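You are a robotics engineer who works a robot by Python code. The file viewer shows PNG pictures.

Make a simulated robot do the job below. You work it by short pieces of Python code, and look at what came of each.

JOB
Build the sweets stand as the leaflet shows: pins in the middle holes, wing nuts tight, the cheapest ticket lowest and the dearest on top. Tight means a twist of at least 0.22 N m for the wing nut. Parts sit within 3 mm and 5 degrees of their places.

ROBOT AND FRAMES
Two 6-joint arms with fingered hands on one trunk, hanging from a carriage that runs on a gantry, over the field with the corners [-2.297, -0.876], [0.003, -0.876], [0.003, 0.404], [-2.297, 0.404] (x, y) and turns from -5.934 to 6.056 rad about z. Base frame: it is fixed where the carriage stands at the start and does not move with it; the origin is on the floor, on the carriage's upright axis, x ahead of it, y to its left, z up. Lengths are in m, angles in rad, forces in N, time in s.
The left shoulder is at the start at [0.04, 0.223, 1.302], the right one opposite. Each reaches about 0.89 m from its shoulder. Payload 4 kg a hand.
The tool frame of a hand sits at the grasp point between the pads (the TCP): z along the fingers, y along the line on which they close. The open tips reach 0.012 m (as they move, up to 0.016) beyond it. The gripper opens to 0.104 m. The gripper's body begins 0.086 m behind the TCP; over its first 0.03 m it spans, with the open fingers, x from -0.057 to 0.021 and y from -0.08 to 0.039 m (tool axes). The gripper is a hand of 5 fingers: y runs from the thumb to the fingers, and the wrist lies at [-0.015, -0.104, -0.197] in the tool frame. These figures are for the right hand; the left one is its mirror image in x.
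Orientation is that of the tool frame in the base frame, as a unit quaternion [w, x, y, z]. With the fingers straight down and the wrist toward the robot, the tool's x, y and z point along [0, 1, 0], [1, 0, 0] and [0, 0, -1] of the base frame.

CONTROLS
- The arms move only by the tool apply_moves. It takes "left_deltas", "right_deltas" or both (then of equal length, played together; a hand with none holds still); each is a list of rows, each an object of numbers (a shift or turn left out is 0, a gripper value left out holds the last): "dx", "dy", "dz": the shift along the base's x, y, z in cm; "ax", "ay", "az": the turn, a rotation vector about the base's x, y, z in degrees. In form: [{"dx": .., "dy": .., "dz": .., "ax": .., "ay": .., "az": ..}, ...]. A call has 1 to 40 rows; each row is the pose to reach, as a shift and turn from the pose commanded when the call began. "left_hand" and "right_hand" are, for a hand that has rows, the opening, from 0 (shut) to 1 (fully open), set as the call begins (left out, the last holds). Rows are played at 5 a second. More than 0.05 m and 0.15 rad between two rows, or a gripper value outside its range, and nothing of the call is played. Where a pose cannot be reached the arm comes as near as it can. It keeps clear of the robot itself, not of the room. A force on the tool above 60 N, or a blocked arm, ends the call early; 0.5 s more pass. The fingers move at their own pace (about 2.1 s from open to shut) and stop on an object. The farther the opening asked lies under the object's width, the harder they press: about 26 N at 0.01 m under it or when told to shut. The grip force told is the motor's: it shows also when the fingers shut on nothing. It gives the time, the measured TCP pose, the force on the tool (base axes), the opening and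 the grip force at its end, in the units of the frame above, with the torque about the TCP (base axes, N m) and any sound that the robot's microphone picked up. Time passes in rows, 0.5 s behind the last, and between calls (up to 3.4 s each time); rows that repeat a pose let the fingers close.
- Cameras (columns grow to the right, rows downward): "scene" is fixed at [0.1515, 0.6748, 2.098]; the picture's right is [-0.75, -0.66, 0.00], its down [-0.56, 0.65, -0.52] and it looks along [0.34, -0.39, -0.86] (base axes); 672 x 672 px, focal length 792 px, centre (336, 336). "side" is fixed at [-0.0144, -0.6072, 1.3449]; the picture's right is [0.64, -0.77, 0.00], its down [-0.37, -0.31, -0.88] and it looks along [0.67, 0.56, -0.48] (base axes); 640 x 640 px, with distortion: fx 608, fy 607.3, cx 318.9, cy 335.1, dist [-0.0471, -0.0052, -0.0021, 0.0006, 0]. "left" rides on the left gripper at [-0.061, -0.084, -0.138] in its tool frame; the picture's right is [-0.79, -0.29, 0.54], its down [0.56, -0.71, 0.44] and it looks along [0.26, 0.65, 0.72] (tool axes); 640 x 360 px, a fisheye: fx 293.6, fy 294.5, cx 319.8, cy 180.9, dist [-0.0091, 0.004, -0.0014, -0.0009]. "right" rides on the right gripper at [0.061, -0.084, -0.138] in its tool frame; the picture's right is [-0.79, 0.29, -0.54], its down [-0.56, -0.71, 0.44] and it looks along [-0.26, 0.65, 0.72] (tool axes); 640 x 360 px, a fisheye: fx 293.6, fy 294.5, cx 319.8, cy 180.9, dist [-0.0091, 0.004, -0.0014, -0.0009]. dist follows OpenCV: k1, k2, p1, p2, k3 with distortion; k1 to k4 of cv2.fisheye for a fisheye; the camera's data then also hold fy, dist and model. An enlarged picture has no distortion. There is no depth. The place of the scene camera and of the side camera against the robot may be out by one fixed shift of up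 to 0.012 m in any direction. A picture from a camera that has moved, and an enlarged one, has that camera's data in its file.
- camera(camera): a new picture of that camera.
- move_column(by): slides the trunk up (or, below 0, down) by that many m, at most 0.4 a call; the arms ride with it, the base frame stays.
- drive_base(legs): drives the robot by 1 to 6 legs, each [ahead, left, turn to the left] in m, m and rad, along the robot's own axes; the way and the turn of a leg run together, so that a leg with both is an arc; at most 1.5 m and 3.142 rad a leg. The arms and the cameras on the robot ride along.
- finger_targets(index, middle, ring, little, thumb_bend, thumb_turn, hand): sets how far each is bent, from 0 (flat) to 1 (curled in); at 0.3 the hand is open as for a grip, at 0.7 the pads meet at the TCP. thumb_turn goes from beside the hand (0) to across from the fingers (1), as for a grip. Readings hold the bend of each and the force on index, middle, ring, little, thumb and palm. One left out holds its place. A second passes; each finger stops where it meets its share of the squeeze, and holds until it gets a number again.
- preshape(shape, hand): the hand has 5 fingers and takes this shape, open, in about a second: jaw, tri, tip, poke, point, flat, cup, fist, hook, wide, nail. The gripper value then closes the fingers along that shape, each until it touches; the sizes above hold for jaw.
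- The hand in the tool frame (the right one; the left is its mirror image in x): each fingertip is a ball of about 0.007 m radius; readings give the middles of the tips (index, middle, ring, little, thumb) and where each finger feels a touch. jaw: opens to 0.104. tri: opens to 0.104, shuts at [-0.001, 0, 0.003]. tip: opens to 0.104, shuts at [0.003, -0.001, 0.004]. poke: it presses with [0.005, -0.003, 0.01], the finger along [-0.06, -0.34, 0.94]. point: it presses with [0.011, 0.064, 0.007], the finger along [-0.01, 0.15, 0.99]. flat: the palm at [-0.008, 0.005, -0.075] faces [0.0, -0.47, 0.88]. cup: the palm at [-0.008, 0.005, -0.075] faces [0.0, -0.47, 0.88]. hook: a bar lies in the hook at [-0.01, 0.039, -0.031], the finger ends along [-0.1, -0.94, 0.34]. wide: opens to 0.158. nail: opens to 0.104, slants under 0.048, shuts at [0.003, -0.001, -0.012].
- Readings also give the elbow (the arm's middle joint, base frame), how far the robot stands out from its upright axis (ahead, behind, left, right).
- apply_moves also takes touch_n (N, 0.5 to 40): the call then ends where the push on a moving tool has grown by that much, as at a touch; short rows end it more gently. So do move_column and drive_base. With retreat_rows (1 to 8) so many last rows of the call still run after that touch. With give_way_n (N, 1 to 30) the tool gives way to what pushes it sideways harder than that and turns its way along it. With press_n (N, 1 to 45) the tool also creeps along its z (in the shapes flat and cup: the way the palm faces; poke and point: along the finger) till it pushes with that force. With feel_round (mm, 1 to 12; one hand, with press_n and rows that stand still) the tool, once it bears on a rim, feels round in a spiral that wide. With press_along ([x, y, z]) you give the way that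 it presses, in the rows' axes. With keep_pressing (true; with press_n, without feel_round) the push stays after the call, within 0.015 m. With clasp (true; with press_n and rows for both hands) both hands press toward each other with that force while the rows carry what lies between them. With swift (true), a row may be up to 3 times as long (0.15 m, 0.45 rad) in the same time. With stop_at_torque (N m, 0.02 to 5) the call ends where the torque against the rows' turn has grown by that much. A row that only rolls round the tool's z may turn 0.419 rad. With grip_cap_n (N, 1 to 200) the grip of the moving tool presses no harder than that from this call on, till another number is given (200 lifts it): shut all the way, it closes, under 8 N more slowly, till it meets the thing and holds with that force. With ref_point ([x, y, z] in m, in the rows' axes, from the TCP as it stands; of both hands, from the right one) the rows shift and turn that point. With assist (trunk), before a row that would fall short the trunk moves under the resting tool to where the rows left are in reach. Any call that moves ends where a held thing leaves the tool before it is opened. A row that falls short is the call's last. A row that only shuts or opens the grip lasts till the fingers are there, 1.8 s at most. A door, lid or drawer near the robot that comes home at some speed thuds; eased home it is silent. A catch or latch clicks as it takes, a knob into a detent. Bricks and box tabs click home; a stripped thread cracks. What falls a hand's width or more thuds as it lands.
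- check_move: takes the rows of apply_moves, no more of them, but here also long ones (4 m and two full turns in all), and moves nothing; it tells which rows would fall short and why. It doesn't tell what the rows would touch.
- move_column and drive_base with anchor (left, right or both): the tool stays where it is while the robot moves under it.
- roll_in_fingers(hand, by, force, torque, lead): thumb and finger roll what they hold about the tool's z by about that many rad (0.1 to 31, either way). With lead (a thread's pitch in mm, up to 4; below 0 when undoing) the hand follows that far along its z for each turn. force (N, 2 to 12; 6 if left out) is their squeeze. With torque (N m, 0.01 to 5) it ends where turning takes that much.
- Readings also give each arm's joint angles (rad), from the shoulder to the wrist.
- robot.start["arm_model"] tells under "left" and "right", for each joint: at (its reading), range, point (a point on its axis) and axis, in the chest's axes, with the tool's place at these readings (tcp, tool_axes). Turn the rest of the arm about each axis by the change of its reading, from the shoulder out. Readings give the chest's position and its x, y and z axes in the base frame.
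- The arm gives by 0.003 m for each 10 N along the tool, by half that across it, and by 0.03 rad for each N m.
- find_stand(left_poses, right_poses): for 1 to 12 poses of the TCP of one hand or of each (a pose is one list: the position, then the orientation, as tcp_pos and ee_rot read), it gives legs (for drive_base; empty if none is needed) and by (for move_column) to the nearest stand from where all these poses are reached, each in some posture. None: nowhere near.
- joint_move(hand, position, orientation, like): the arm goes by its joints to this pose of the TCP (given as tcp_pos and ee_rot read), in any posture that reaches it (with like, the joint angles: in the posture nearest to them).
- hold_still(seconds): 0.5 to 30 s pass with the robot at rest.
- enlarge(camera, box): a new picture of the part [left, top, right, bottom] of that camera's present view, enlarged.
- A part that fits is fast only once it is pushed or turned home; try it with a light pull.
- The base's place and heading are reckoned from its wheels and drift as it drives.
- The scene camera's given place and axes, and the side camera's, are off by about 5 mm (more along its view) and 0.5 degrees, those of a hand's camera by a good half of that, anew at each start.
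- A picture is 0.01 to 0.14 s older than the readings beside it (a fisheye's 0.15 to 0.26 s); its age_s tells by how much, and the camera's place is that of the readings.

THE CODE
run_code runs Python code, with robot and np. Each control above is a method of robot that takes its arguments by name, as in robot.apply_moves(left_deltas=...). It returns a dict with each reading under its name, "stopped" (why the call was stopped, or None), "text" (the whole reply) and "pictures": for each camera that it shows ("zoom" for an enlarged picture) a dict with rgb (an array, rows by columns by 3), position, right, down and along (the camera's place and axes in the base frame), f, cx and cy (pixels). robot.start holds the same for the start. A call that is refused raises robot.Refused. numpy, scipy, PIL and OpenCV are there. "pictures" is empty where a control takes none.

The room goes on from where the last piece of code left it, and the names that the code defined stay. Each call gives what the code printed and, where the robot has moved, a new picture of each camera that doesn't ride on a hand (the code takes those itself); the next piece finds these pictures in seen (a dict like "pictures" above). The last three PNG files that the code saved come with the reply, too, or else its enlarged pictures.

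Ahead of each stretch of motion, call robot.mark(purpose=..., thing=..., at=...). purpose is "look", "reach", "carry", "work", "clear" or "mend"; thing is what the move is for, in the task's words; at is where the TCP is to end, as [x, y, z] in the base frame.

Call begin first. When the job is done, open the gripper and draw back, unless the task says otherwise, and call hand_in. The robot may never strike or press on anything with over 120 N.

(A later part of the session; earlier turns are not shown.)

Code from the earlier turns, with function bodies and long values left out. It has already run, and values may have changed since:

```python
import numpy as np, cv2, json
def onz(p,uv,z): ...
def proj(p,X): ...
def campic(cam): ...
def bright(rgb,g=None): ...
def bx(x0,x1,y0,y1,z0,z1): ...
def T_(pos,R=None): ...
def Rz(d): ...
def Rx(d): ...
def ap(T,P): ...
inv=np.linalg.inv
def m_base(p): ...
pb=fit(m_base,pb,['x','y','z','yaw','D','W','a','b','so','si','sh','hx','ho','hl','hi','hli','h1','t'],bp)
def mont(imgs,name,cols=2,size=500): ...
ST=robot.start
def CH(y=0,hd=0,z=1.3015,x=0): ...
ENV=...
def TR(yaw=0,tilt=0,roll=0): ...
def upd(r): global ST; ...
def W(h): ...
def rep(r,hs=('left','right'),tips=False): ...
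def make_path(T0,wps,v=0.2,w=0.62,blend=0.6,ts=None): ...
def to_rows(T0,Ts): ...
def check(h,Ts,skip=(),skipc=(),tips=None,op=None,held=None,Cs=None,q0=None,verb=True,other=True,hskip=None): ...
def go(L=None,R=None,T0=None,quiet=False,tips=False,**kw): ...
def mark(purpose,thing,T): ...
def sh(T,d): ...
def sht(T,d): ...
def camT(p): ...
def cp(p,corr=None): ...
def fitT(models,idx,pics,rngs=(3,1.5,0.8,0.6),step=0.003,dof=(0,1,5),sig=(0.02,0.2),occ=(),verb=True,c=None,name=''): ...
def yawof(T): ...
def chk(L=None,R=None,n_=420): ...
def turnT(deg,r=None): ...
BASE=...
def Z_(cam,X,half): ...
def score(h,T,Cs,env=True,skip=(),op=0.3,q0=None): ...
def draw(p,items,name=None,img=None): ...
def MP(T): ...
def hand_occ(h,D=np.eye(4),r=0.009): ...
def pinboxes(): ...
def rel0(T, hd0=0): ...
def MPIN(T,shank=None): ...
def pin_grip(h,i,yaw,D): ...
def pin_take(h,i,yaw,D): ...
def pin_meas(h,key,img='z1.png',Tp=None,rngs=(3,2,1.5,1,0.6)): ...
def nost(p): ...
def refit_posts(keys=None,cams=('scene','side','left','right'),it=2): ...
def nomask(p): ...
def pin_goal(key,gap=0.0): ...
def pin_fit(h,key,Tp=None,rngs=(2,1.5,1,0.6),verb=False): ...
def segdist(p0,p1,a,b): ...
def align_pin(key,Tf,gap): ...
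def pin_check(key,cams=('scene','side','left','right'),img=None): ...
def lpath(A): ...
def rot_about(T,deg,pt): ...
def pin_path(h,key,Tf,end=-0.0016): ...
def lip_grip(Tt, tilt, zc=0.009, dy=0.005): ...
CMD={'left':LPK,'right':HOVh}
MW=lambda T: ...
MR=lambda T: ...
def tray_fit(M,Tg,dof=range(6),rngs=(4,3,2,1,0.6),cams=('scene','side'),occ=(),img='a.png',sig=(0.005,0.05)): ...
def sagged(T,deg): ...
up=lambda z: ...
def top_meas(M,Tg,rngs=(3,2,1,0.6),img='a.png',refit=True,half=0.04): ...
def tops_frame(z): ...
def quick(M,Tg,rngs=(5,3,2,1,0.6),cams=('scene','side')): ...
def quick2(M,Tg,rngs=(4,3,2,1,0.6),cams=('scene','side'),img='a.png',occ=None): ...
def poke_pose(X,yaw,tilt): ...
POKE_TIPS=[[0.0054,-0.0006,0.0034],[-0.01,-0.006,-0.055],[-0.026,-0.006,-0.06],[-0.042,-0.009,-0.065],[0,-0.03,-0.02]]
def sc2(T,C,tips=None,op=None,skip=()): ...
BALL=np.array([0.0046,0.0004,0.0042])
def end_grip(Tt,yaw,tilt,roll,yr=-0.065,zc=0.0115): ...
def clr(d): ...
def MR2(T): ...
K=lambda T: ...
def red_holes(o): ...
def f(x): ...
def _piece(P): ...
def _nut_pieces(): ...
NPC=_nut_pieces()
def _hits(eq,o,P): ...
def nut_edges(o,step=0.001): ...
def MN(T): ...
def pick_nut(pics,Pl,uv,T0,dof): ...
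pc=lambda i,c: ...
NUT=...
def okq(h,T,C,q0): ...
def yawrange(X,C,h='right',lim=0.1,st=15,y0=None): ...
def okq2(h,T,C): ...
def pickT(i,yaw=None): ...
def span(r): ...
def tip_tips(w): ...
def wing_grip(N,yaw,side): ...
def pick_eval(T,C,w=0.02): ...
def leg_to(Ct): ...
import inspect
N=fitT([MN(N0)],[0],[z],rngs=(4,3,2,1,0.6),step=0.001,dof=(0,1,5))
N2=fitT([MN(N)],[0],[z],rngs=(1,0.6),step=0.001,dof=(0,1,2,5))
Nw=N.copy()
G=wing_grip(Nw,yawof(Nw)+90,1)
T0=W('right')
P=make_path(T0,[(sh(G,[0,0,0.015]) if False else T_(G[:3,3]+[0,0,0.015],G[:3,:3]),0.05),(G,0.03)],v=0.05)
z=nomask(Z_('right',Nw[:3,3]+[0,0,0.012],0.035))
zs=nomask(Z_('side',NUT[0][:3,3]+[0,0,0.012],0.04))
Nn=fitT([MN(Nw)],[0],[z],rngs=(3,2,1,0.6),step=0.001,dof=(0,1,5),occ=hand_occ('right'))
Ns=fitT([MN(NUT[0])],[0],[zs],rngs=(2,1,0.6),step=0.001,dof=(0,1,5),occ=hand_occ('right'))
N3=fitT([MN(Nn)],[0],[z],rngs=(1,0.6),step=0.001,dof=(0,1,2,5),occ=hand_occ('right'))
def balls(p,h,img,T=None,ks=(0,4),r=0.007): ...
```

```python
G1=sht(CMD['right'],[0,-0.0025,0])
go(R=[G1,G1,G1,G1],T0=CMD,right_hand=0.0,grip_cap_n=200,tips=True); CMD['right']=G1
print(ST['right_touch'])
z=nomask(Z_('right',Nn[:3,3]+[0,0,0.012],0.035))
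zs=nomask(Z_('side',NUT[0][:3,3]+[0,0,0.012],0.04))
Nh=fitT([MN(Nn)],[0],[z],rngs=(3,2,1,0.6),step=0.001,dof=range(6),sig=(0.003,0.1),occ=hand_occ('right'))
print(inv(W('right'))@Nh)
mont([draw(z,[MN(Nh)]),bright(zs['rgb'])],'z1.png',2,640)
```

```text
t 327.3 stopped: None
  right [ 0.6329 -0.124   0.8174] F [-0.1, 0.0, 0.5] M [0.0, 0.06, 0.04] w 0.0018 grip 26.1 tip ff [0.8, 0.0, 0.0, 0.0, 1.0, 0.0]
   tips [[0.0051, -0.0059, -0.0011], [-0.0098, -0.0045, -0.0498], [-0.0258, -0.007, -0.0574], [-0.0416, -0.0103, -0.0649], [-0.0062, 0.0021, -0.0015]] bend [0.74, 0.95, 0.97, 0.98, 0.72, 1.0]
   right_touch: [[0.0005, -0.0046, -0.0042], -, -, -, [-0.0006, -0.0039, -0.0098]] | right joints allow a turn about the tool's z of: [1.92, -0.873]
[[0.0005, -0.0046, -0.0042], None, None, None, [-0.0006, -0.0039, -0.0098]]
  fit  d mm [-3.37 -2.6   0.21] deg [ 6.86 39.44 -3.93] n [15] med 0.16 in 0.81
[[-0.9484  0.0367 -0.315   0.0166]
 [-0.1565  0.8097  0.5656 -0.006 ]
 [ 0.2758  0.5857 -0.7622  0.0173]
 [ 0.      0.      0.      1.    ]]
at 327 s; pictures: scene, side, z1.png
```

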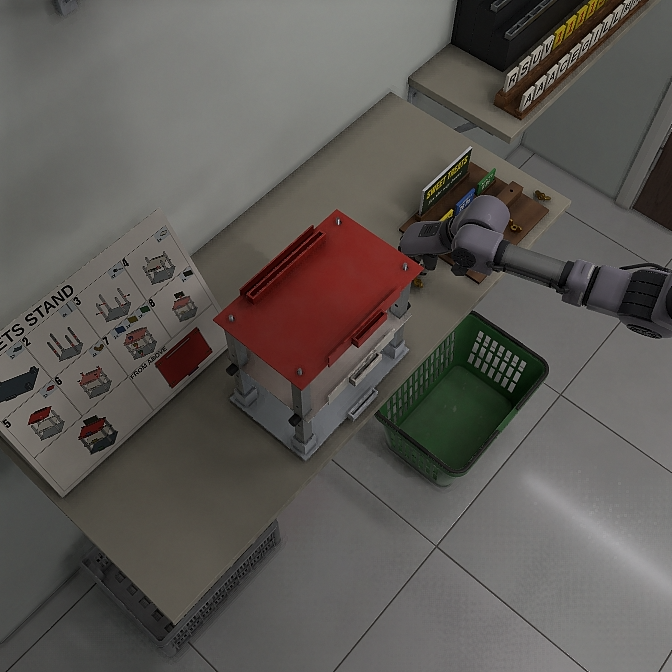

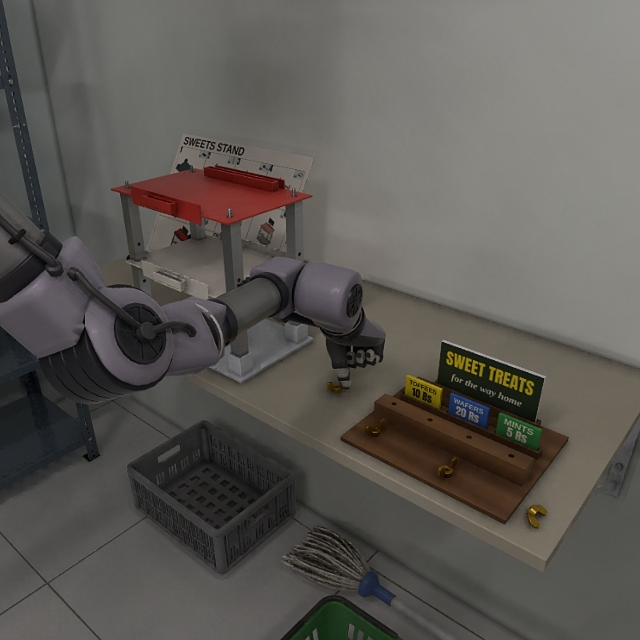

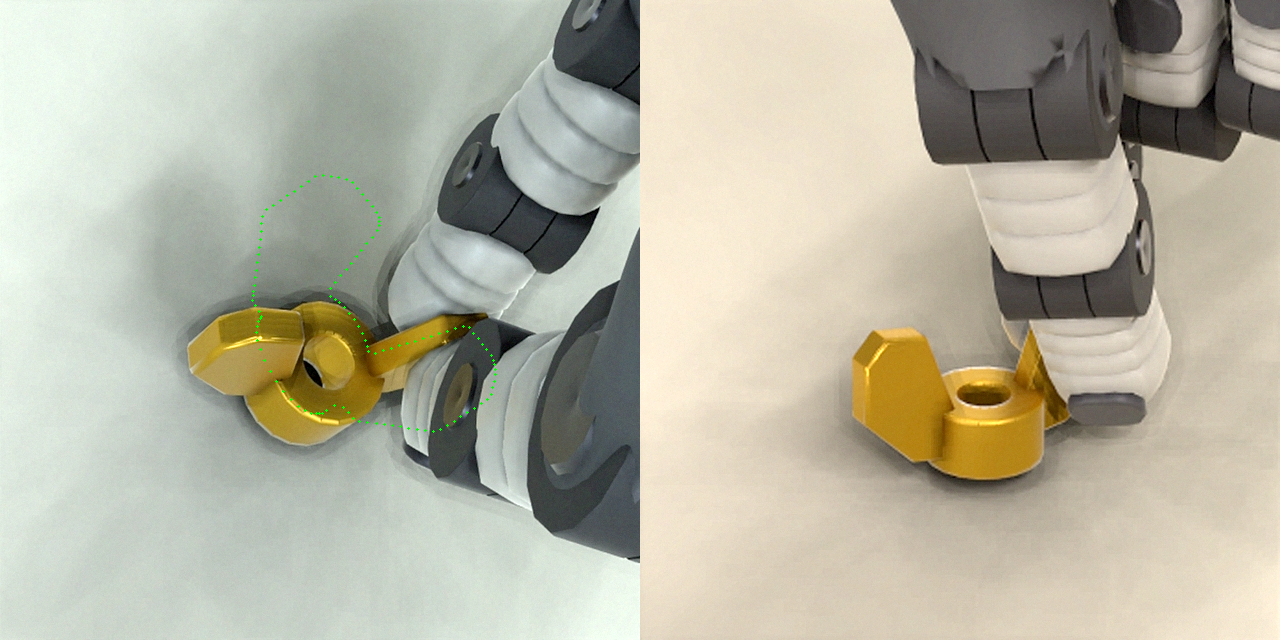

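```python
r=upd(robot.hold_still(seconds=0.5)); rep(r,['right'],True)
z=nomask(Z_('right',Nn[:3,3]+[0,0,0.012],0.045))
zs=nomask(Z_('side',NUT[0][:3,3]+[0,0,0.012],0.05))
print(z.get('age_s'),zs.get('age_s'))
mont([balls(z,'right',np.ascontiguousarray(bright(z['rgb']))),balls(zs,'right',np.ascontiguousarray(bright(zs['rgb'])))],'z1.png',2,640)
```

```text
t 327.8 stopped: None
  right [ 0.6329 -0.1239  0.8174] F [-0.5, 0.2, 0.9] M [0.02, -0.02, 0.0] w 0.0001 grip 0.1 tip ff [0.1, 0.1, 0.1, 0.0, 0.0, 0.1]
   tips [[0.005, -0.007, -0.001], [-0.0099, -0.0042, -0.0493], [-0.026, -0.0084, -0.058], [-0.0423, -0.0101, -0.0644], [-0.0044, 0.0036, -0.0012]] bend [0.74, 0.94, 0.96, 0.98, 0.8, 1.0]
0.167 0.129
at 328 s; pictures: scene, side, z1.png
```

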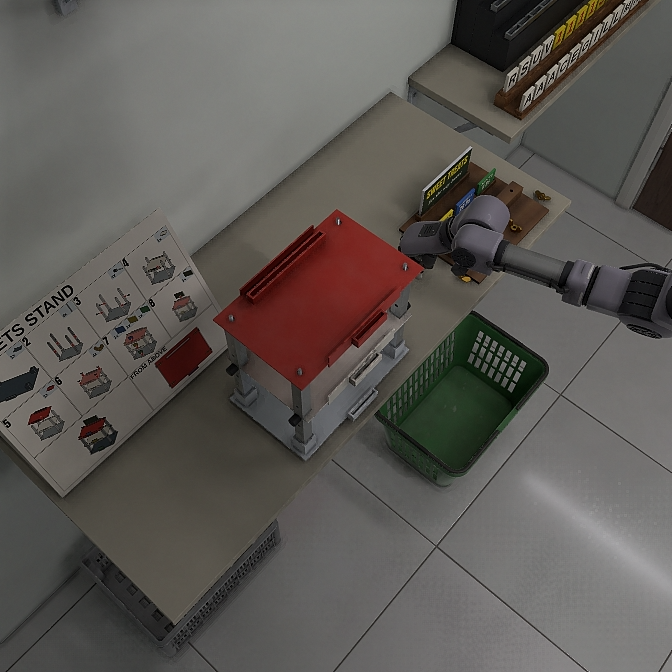

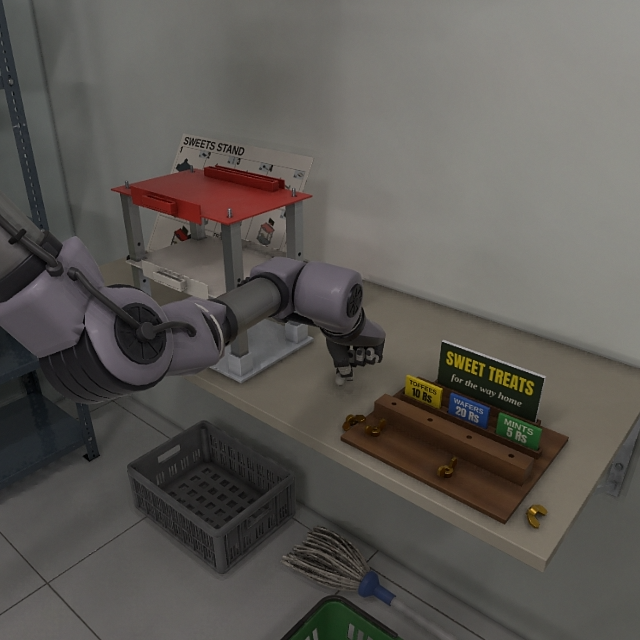

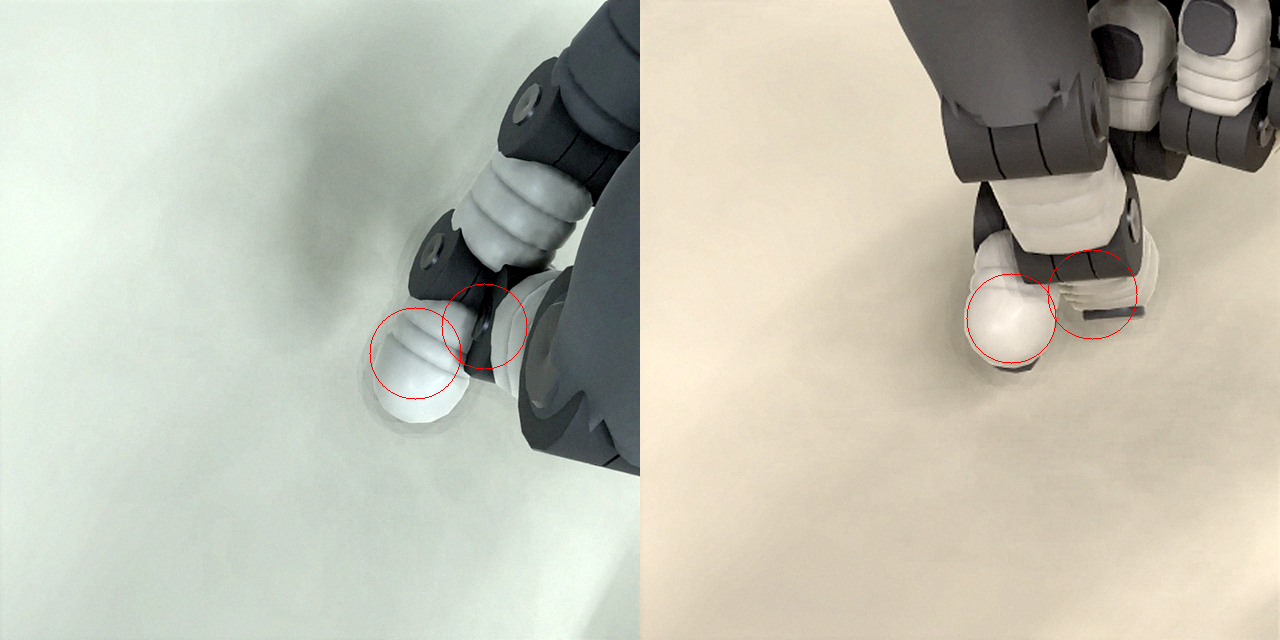

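```python
r=upd(robot.hold_still(seconds=1.0)); rep(r,['right'])
ps=campic('side'); ps['cam']='side'
X=onz(cp(ps),(353,423),0.812); print(X)
zs=nomask(Z_('side',X,0.06)); zc=nomask(Z_('scene',X,0.06)); zr=Z_('right',X,0.06)
mont([bright(z_['rgb']) for z_ in (zs,zc,zr) if z_ is not None],'z1.png',3,600)
```

```text
t 328.8 stopped: None
  right [ 0.6329 -0.1239  0.8174] F [-0.5, -0.9, -0.5] M [-0.02, -0.01, 0.02] w 0.0001 grip 25.8 tip ff [0.0, 0.0, 0.0, 0.0, 0.0, 0.0]
[ 0.5572 -0.1984  0.812 ]
at 329 s; pictures: scene, side, z1.png
```

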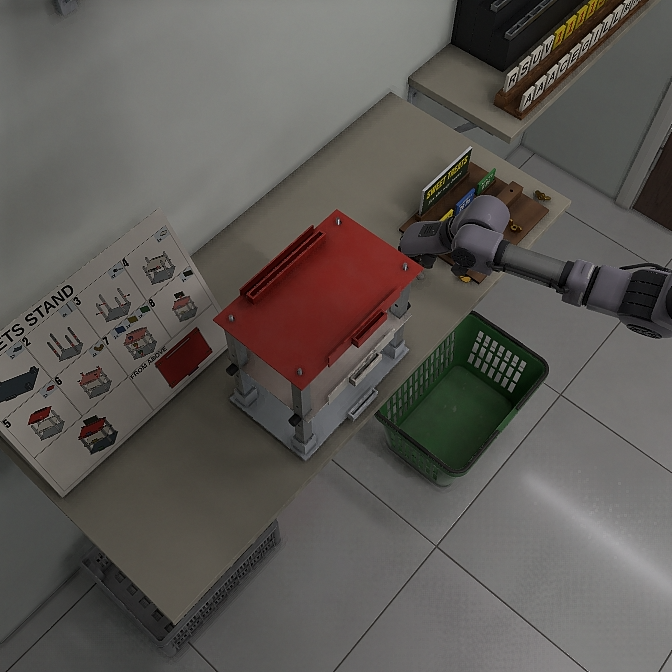

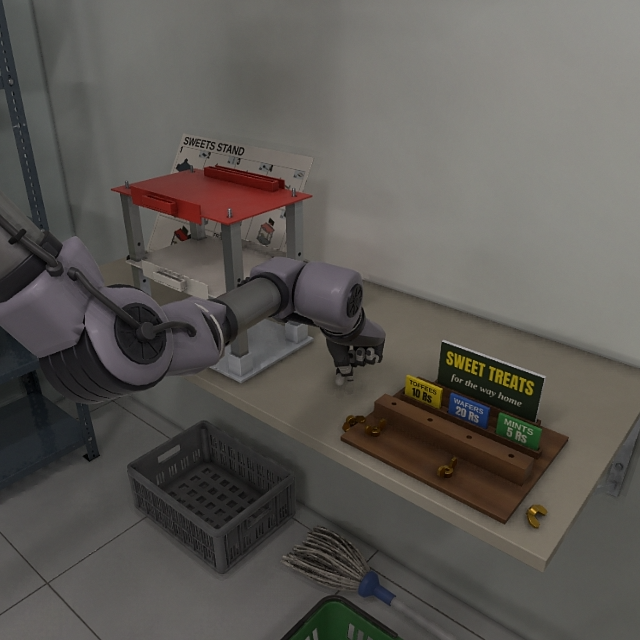

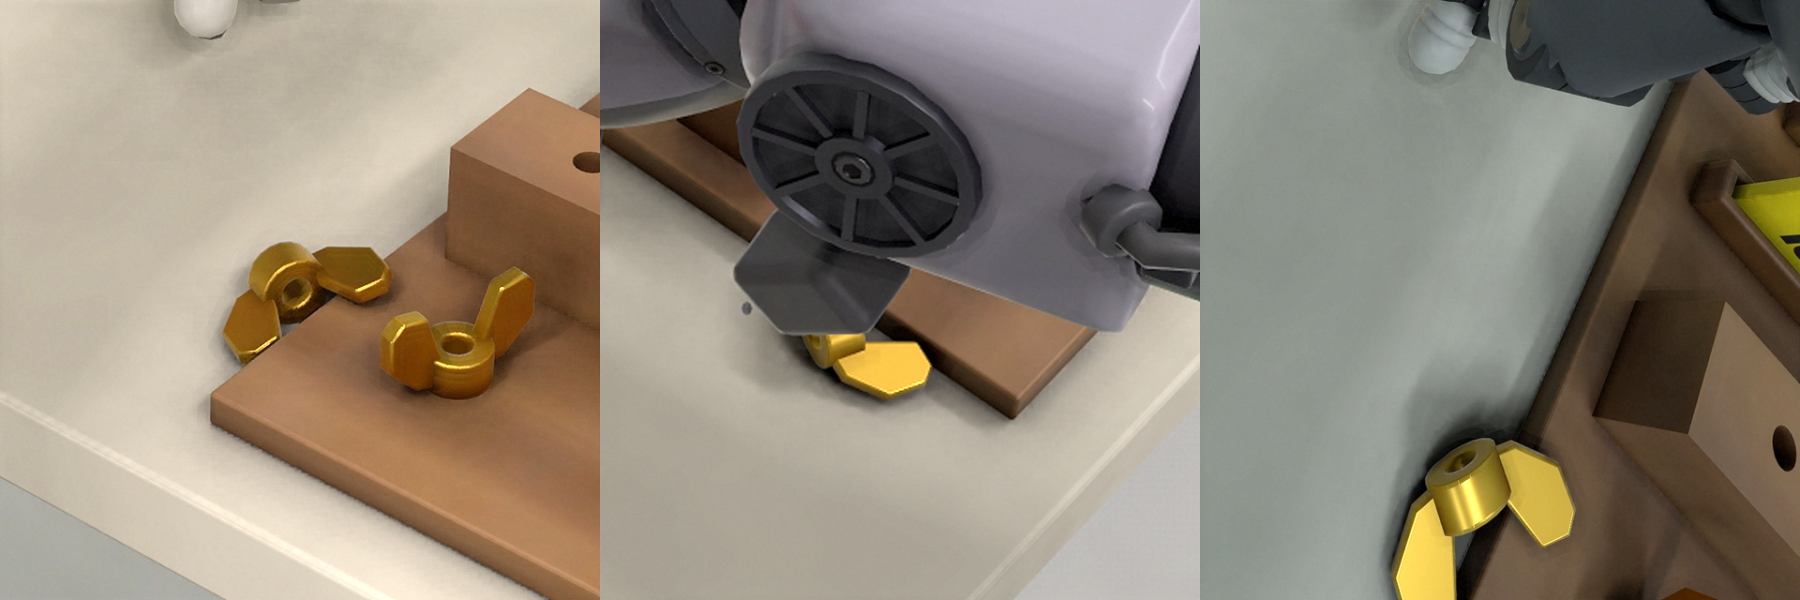

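```python
print(len(NPC)); 
for P_,eq,E in NPC: print(np.round(P_.min(0)*1000,1),np.round(P_.max(0)*1000,1),len(P_))
import re
src=[k for k,v in globals().items() if callable(v) and hasattr(v,'__code__') and 'NPC' in v.__code__.co_names]; print(src)
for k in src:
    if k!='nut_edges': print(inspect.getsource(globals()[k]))
zs=nomask(Z_('side',X,0.035)); zc=nomask(Z_('scene',X,0.035)); zr=nomask(Z_('right',X,0.035))
print([z_['rgb'].shape for z_ in (zs,zc,zr)])
mont([bright(z_['rgb']) for z_ in (zs,zc,zr)],'z1.png',3,700)
```

```text
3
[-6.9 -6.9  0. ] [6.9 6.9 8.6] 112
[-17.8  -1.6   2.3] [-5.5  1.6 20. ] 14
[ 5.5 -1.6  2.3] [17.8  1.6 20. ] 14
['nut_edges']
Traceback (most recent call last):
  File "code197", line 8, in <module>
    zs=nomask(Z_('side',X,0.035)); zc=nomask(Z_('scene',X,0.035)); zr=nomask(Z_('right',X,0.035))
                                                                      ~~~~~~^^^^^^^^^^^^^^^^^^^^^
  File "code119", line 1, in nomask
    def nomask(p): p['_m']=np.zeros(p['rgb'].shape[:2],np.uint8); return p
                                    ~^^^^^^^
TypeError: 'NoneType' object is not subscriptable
at 329 s; pictures: 1880_zoom.png, 1881_zoom.png
```

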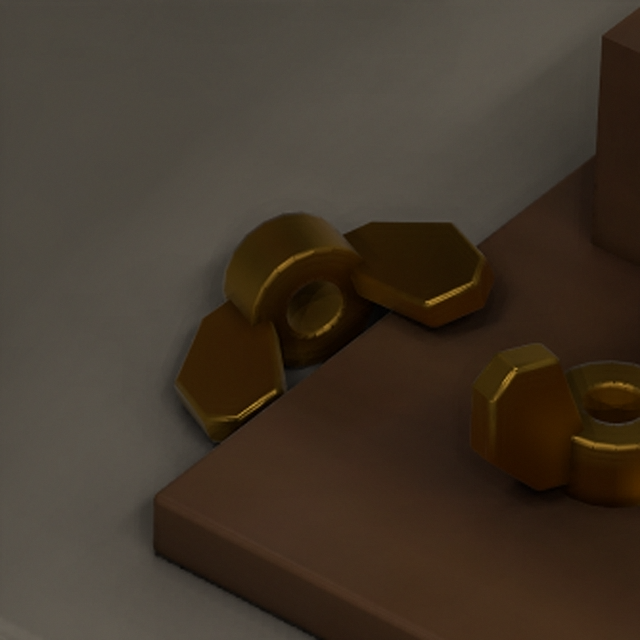

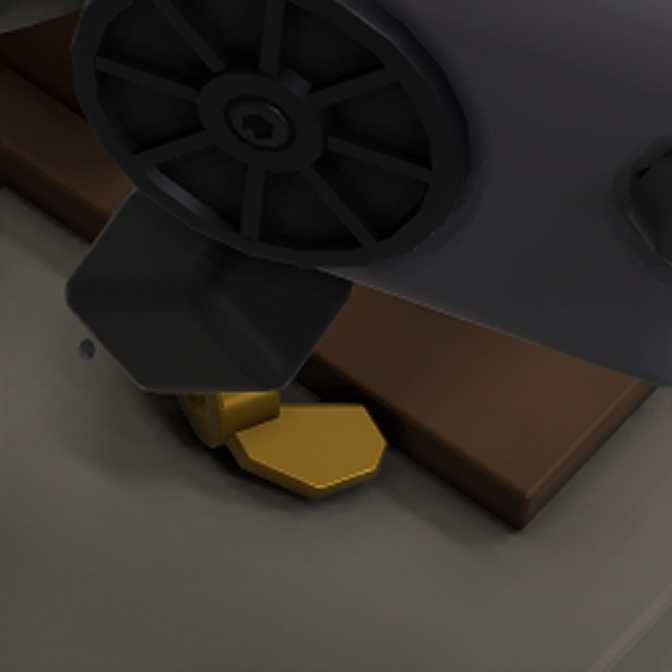

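```python
from scipy.spatial import ConvexHull
def piece(P):
    P=np.array(P); H=ConvexHull(P); E=[]
    for i,nb in enumerate(H.neighbors):
        for k,j in enumerate(nb):
            if j>i and np.abs(H.equations[i]-H.equations[j])[:3].max()>1e-6:
                e=[v for m,v in enumerate(H.simplices[i]) if m!=k]; E.append((tuple(e),i,j))
    return (P,H.equations,E)
NPC_old=NPC
def build_nut(H=0.0103,R=0.0069,c=0.0006):
    a=np.linspace(0,2*np.pi,28,endpoint=False); P=[]
    for r,z in((R-c,0),(R,c),(R,H-c),(R-c,H)): P+= [[r*np.cos(t),r*np.sin(t),z] for t in a]
    return [piece(P),NPC_old[1],NPC_old[2]]
zr=nomask(Z_('right',X,0.06))
# initial pose from hand picks in the side zoom (700 px scale)
k=700/640
Pl=[np.array([[0.0178,0,0.0175],[-0.0178,0,0.0175],[0,0,0.010],[0.0178,0,0.0094],[-0.0178,0,0.0094]])]
uv=[np.array([[205,420],[470,300],[315,308],[178,385],[485,262]])*k]
best=None
for yaw in(0,180):
    T0n=T_(X,Rz(-30+yaw)@Rx(110 if yaw==0 else -110))
    for sgn in(1,-1):
        Tn=pick_nut([zs],[Pl[0]*[sgn,1,1]],uv,T0n,(0,1,3,4,5))
        e=np.abs(proj(cp(zs),ap(Tn,Pl[0]*[sgn,1,1]))-uv[0]/k).mean(); print(yaw,sgn,e,Tn[:3,3],Tn[:3,2],Tn[:3,0])
        if best is None or e<best[0]-0.01: best=(e,Tn)
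Tn=best[1]
NPC=build_nut()
mont([draw(z_,[MN(Tn)]) for z_ in (zs,zc,zr)],'z1.png',3,640)
```

```text
0 1 9.250183249267701 [ 0.5661 -0.1923  0.812 ] [-0.7694 -0.6373 -0.0428] [-0.5388  0.6836 -0.4923]
0 -1 9.250092109158658 [ 0.5661 -0.1923  0.812 ] [-0.7694 -0.6373 -0.0428] [ 0.5388 -0.6836  0.4923]
180 1 9.250092109158658 [ 0.5661 -0.1923  0.812 ] [-0.7694 -0.6373 -0.0428] [-0.5388  0.6836 -0.4923]
180 -1 9.250183249267701 [ 0.5661 -0.1923  0.812 ] [-0.7694 -0.6373 -0.0428] [ 0.5388 -0.6836  0.4923]
at 329 s; pictures: z1.png
```

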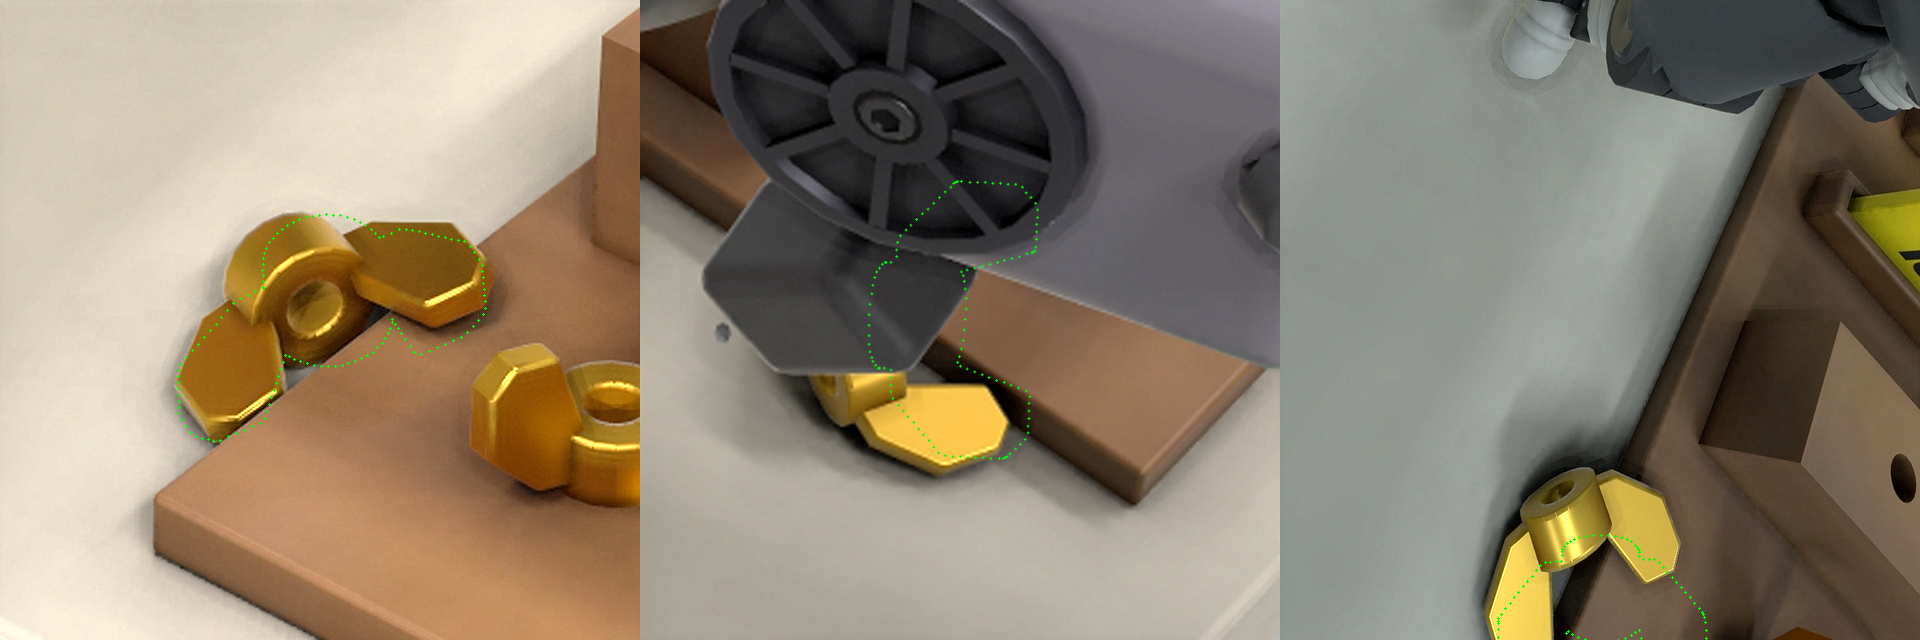

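```python
# wing A (+x) lies on the plate, wing B (-x) on the table; upper face side s
def tryfit(s):
    t=s*0.0013
    Pl=[np.array([[0.0151,t,0.020],[0.0178,t,0.0094],[-0.0178,t,0.0094],[-0.0151,t,0.020],[0,0,0.010],[0.0103,t,0.0024]]),
        np.array([[-0.0178,t,0.0094],[-0.0178,t,0.0175],[-0.0151,t,0.02],[-0.0093,t,0.02],[-0.0103,t,0.0024]]),
        np.array([[0,0,0],[0.0178,t,0.0094],[0.0178,t,0.0175],[0.0093,t,0.020],[-0.0178,t,0.0094]])]
    uv=[np.array([[460,293],[457,225],[178,383],[238,417],[315,308],[368,224]])*k,
        np.array([[942-640,462],[1000-640,445],[1007-640,422],[985-640,385],[870-640,440]])*k,
        np.array([[1558-1280,493],[1662-1280,497],[1678-1280,545],[1647-1280,580],[1490-1280,605]])*k]
    T=pick_nut([zs,zc,zr],Pl,uv,Tn if Tn[2,0]>0 else Tn@T_([0,0,0],Rz(180)),range(6))
    return T
Ta=Tn if Tn[2,0]>0 else Tn@T_([0,0,0],Rz(180))
Tn=tryfit(np.sign(Ta[2,1])); print(Tn)
Tn=fitT([MN(Tn)],[0],[zs,zr],rngs=(2,1.2,0.6),step=0.001,dof=range(6),sig=(0.003,0.1)); print(Tn)
mont([draw(z_,[MN(Tn)]) for z_ in (zs,zc,zr)],'z1.png',3,640)
```

```text
[[ 0.856  -0.2487 -0.4533  0.5687]
 [-0.4187  0.1808 -0.8899 -0.1841]
 [ 0.3032  0.9516  0.0506  0.8055]
 [ 0.      0.      0.      1.    ]]
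  fit  d mm [ 0.76  0.2  -0.12] deg [ 0.09 -1.31 -1.15] n [89, 64] med 0.12 in 0.93
[[ 0.8403 -0.2667 -0.472   0.5695]
 [-0.4362  0.1844 -0.8807 -0.1839]
 [ 0.3219  0.946   0.0386  0.8054]
 [ 0.      0.      0.      1.    ]]
at 329 s; pictures: z1.png
```

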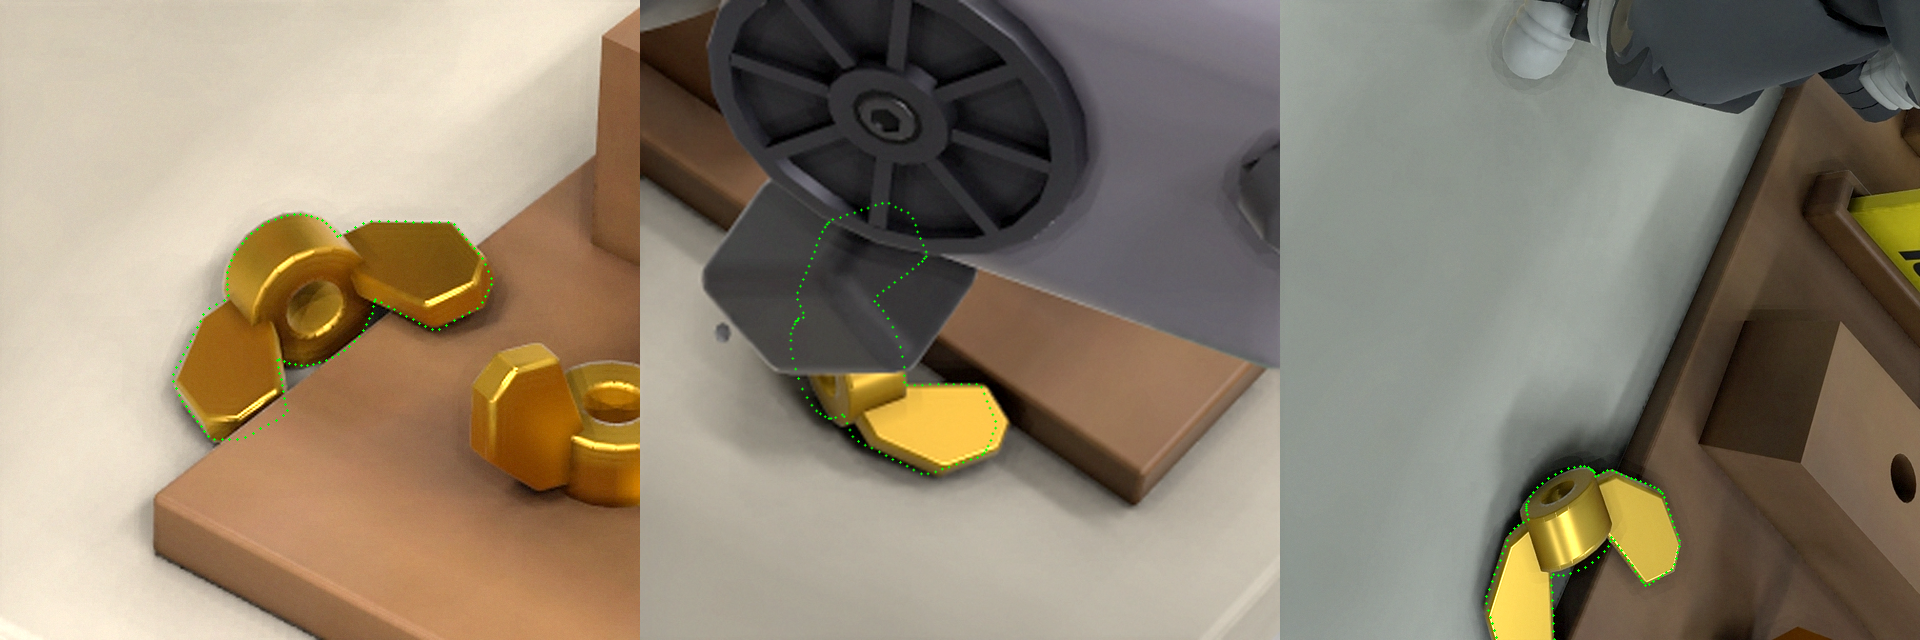

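```python
NUT[0]=Tn.copy()
print(ENV['rack'][1]); print(np.round(np.array(ENV['rack'][0]),4))
print(BALL,POKE_TIPS)
zs2=Z_('side',[0.56,-0.22,0.81],0.06); zs3=Z_('side',[0.56,-0.45,0.81],0.06); zc3=Z_('scene',[0.56,-0.45,0.81],0.06); zs4=Z_('side',[0.555,-0.353,0.81],0.05); zc4=Z_('scene',[0.555,-0.353,0.81],0.05)
mont([draw(z_,[ENV['rack']]+[MN(NUT[i]) for i in range(4)]) for z_ in (zs2,zs3,zc3,zs4,zc4,zr)],'z1.png',3,600)
```

```text
[[1. 0. 0. 0.]
 [0. 1. 0. 0.]
 [0. 0. 1. 0.]
 [0. 0. 0. 1.]]
[[[ 0.527  -0.449   0.7992]
  [ 0.732  -0.199   0.804 ]]

 [[ 0.594  -0.437   0.7992]
  [ 0.62   -0.211   0.833 ]]

 [[ 0.656  -0.435   0.7992]
  [ 0.671  -0.213   0.818 ]]

 [[ 0.708  -0.409   0.7992]
  [ 0.723  -0.239   0.82  ]]]
[0.0046 0.0004 0.0042] [[0.0054, -0.0006, 0.0034], [-0.01, -0.006, -0.055], [-0.026, -0.006, -0.06], [-0.042, -0.009, -0.065], [0, -0.03, -0.02]]
at 329 s; pictures: z1.png
```

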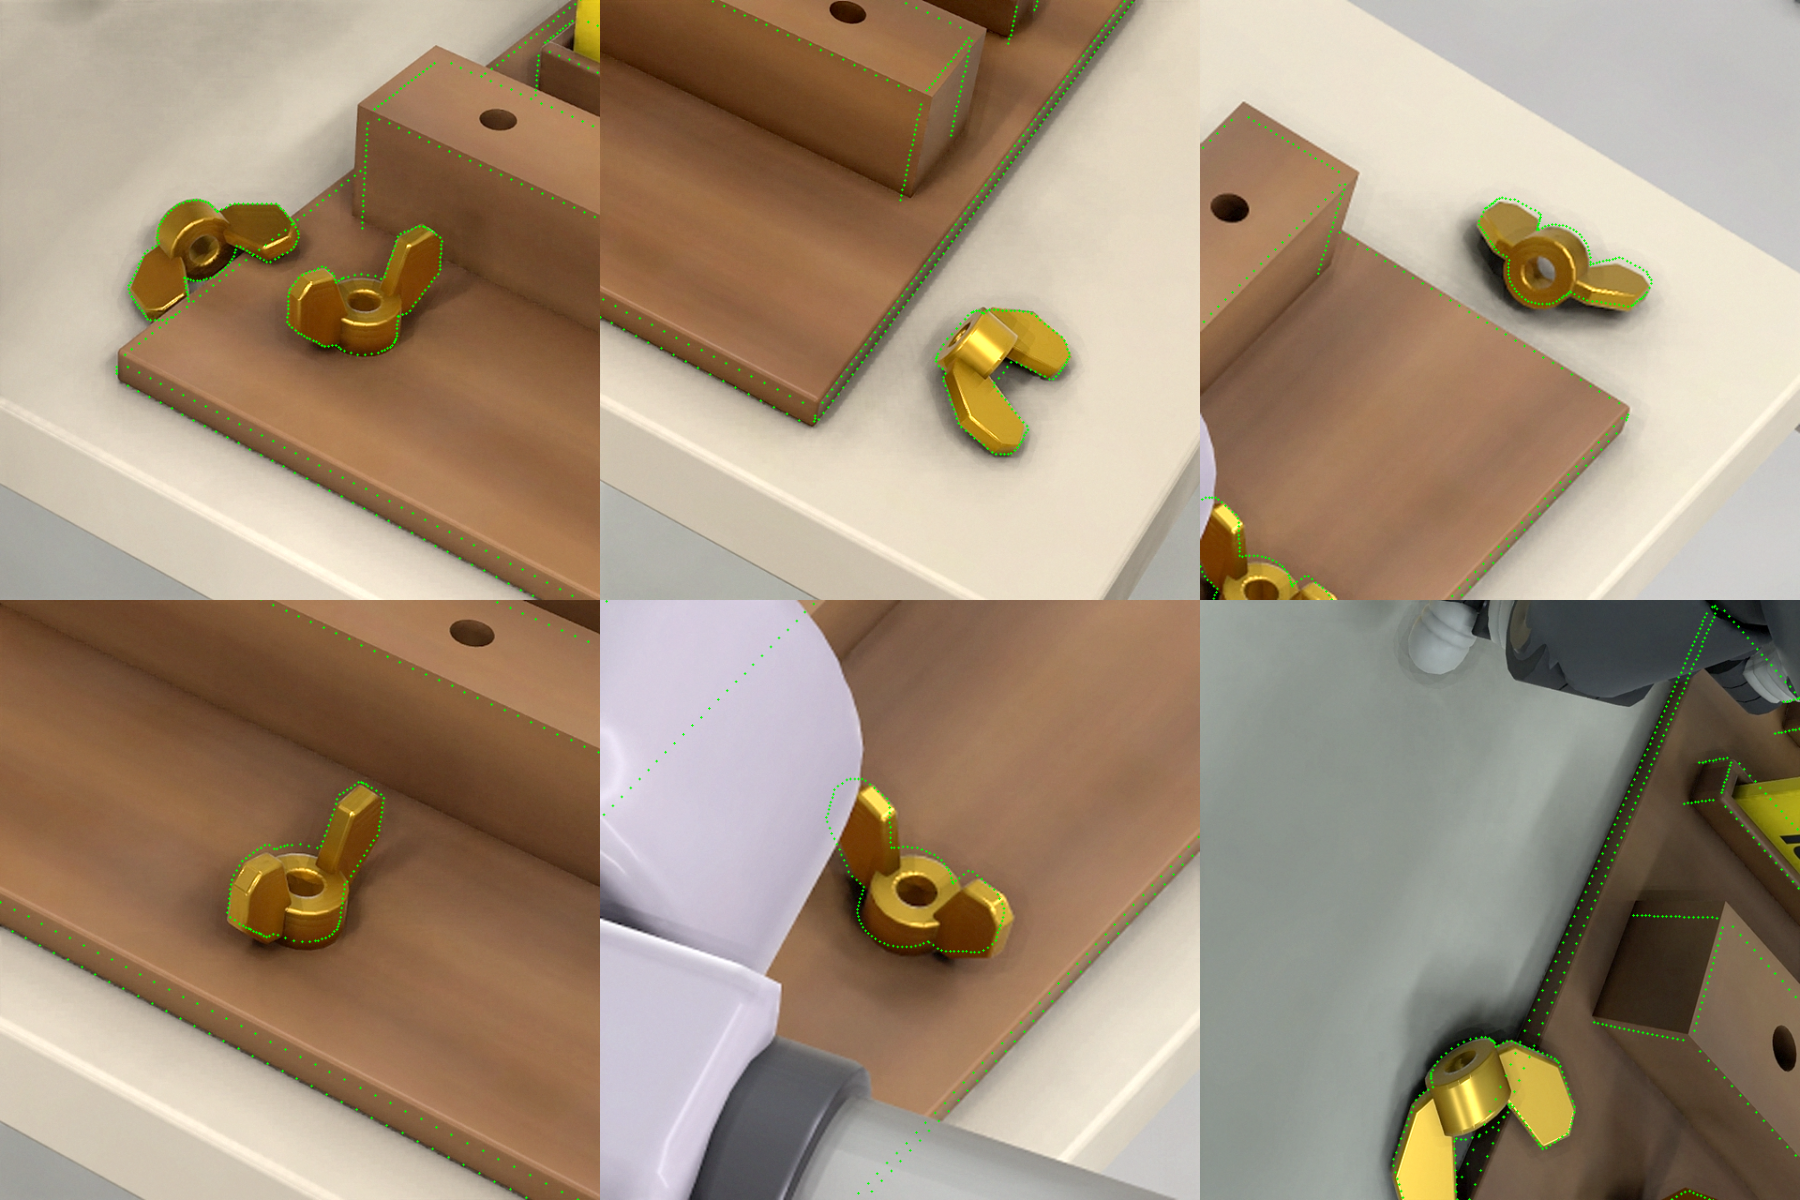

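```python
ZS={i:[nomask(Z_(c,ap(NUT[i],[0,0,0.01]),0.028)) for c in (('side',) if i in(0,1) else ('side','scene'))] for i in range(4)}
ZS[0].append(zr)
for H in(0.0086,0.0092,0.0098,0.0104):
    NPC=build_nut(H); print('H',H)
    for i in range(4):
        T=fitT([MN(NUT[i])],[0],ZS[i],rngs=(2,1,0.5),step=0.0007,dof=range(6) if i in(0,3) else (0,1,2,5),sig=(0.002,0.05),name=str(i))
NPC=build_nut(0.0094)
for i in range(4): NUT[i]=fitT([MN(NUT[i])],[0],ZS[i],rngs=(2,1,0.5),step=0.0007,dof=range(6) if i in(0,3) else (0,1,2,5),sig=(0.002,0.05),verb=False); print(i,NUT[i][:3,3],NUT[i][:3,0],NUT[i][:3,2])
mont([draw(z_,[MN(NUT[i])]) for i in range(4) for z_ in ZS[i]][:7],'z1.png',4,480)
```

```text
H 0.0086
  fit 0 d mm [-0.43 -0.08  0.11] deg [ 0.86 -0.95  1.72] n [66, 52] med 0.11 in 0.98
  fit 1 d mm [-2.46 -1.62  2.05] deg [0.   0.   0.25] n [86] med 0.11 in 0.99
  fit 2 d mm [-0.84 -0.48 -0.73] deg [0.   0.   0.24] n [65, 29] med 0.08 in 0.97
  fit 3 d mm [ 0.79  0.09 -0.62] deg [ 0.7  -0.57 -0.08] n [80, 29] med 0.08 in 0.98
H 0.0092
  fit 0 d mm [-0.04 -0.13 -0.25] deg [-0.75 -0.52  0.28] n [76, 62] med 0.09 in 0.97
  fit 1 d mm [-3.29 -2.17  2.82] deg [0.   0.   0.24] n [85] med 0.12 in 0.98
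  fit 2 d mm [-0.83 -0.46 -0.7 ] deg [0.   0.   0.22] n [77, 38] med 0.08 in 0.95
  fit 3 d mm [ 0.77  0.23 -0.72] deg [-0.14 -0.57 -0.47] n [75, 36] med 0.10 in 0.97
H 0.0098
  fit 0 d mm [ 0.01 -0.07 -0.29] deg [-0.94 -0.6   0.07] n [74, 64] med 0.08 in 0.94
  fit 1 d mm [-2.9  -1.94  2.39] deg [0.   0.   0.31] n [81] med 0.11 in 0.98
  fit 2 d mm [-0.79 -0.44 -0.79] deg [0.   0.   0.27] n [73, 33] med 0.07 in 0.99
  fit 3 d mm [ 0.74  0.13 -0.73] deg [ 0.2  -0.44 -0.15] n [73, 40] med 0.08 in 1.00
H 0.0104
  fit 0 d mm [-0.09  0.   -0.07] deg [-0.01 -0.68  0.55] n [77, 63] med 0.10 in 0.97
  fit 1 d mm [-2.02 -1.33  1.68] deg [0.   0.   0.24] n [77] med 0.12 in 0.98
  fit 2 d mm [-0.83 -0.43 -0.96] deg [0.   0.   0.18] n [68, 32] med 0.08 in 0.98
  fit 3 d mm [ 0.65  0.1  -0.8 ] deg [ 0.57 -1.19  0.28] n [65, 45] med 0.10 in 0.98
0 [ 0.5695 -0.184   0.8051] [ 0.8398 -0.4279  0.334 ] [-0.4688 -0.8819  0.049 ]
1 [ 0.5597 -0.2351  0.8088] [ 0.9576 -0.2881  0.    ] [0. 0. 1.]
2 [ 0.5533 -0.3537  0.8055] [ 0.986  -0.1668  0.    ] [0. 0. 1.]
3 [ 0.5599 -0.463   0.8078] [0.9984 0.0539 0.0156] [ 0.0558 -0.9233 -0.3799]
at 329 s; pictures: z1.png
```

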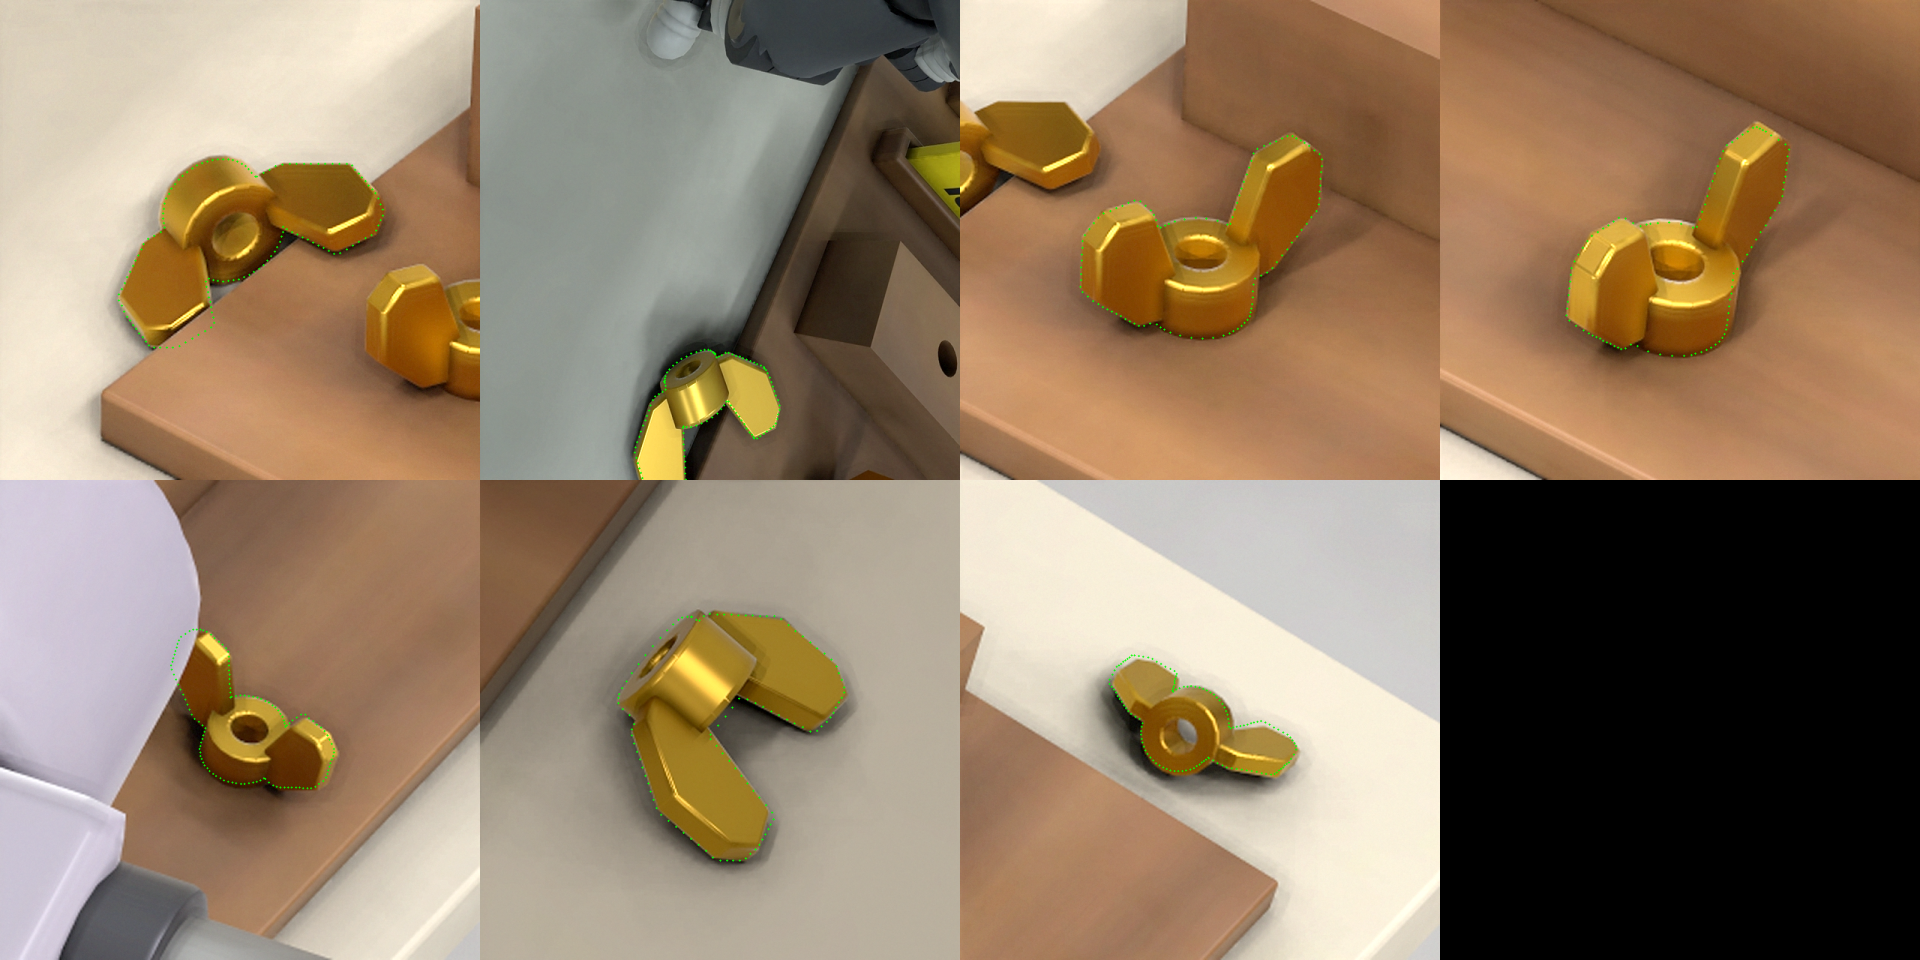

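```python
NPC=build_nut(0.0099,0.007)
NUT[1]=T_([0.5626,-0.2332,0.8058],NUT[1][:3,:3]); NUT[1]=fitT([MN(NUT[1])],[0],ZS[1],rngs=(2,1,0.5),step=0.0007,dof=(0,1,5),sig=(0.002,0.05)); print(NUT[1][:3,3],yawof(NUT[1]))
ENV['rack']=([bx(0.527,0.732,-0.449,-0.199,0.7992,0.8058),bx(0.594,0.621,-0.439,-0.209,0.7992,0.834),bx(0.656,0.671,-0.435,-0.213,0.7992,0.818),bx(0.708,0.723,-0.409,-0.239,0.7992,0.82)],ENV['rack'][1])+tuple(ENV['rack'][2:])
NB=[bx(-0.007,0.007,-0.007,0.007,0,0.01),bx(-0.018,0.018,-0.0018,0.0018,0.003,0.02)]
for i in(1,2,3): ENV['nut%d'%i]=(NB,NUT[i])
BALL=np.array([0.0054,-0.0006,0.0034])
a=-NUT[0][:3,2]*[1,1,0]; a/=np.linalg.norm(a); yaw0=np.degrees(np.arctan2(a[1],a[0])); print(yaw0,yawof(T_([0,0,0],TR(0))))
X0=NUT[0][:3,3]*[1,1,0]+[0,0,0.7992+0.021]-a*0.0015
for cz in(1.37,1.3,1.2):
    C=CH(0.14,22,cz,-0.04)
    print(cz,[ (yw,tl,score('right',poke_pose(X0,yw,tl),C)[0]) for yw in(62,45) for tl in(0,10,20)])
    print('  hub grip nut0',score('right',T_([0.573,-0.178,0.811],TR(62)),C)[0],'nut1',score('right',T_([0.5626,-0.2332,0.817],TR(73)),C)[0],'nut2',score('right',T_([0.553,-0.354,0.817],TR(80)),C)[0],'nut3',score('right',T_([0.56,-0.455,0.811],TR(93)),C)[0],score('right',poke_pose([0.56,-0.463,0.82],93,10),C)[0])
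```

```text
fit  d mm [0.21 0.11 0.  ] deg [ 0.    0.   -0.25] n [85] med 0.10 in 0.94
[ 0.5628 -0.2331  0.8058] -16.99939971544772
62.00450922540095 90.0
1.37 [(62, 0, 0.59), (62, 10, 0.58), (62, 20, 0.45), (45, 0, 0.56), (45, 10, 0.58), (45, 20, 0.57)]
  hub grip nut0 0.51 nut1 0.46 nut2 -1 nut3 -1 -1
1.3 [(62, 0, 0.59), (62, 10, 0.58), (62, 20, 0.57), (45, 0, 0.56), (45, 10, 0.58), (45, 20, 0.54)]
  hub grip nut0 0.51 nut1 0.49 nut2 -1 nut3 -1 -1
1.2 [(62, 0, 0.59), (62, 10, 0.58), (62, 20, 0.55), (45, 0, 0.56), (45, 10, 0.26), (45, 20, 0.33)]
  hub grip nut0 0.51 nut1 0.49 nut2 0.4 nut3 -1 -1
at 329 s; pictures: none, as the robot has not moved
```

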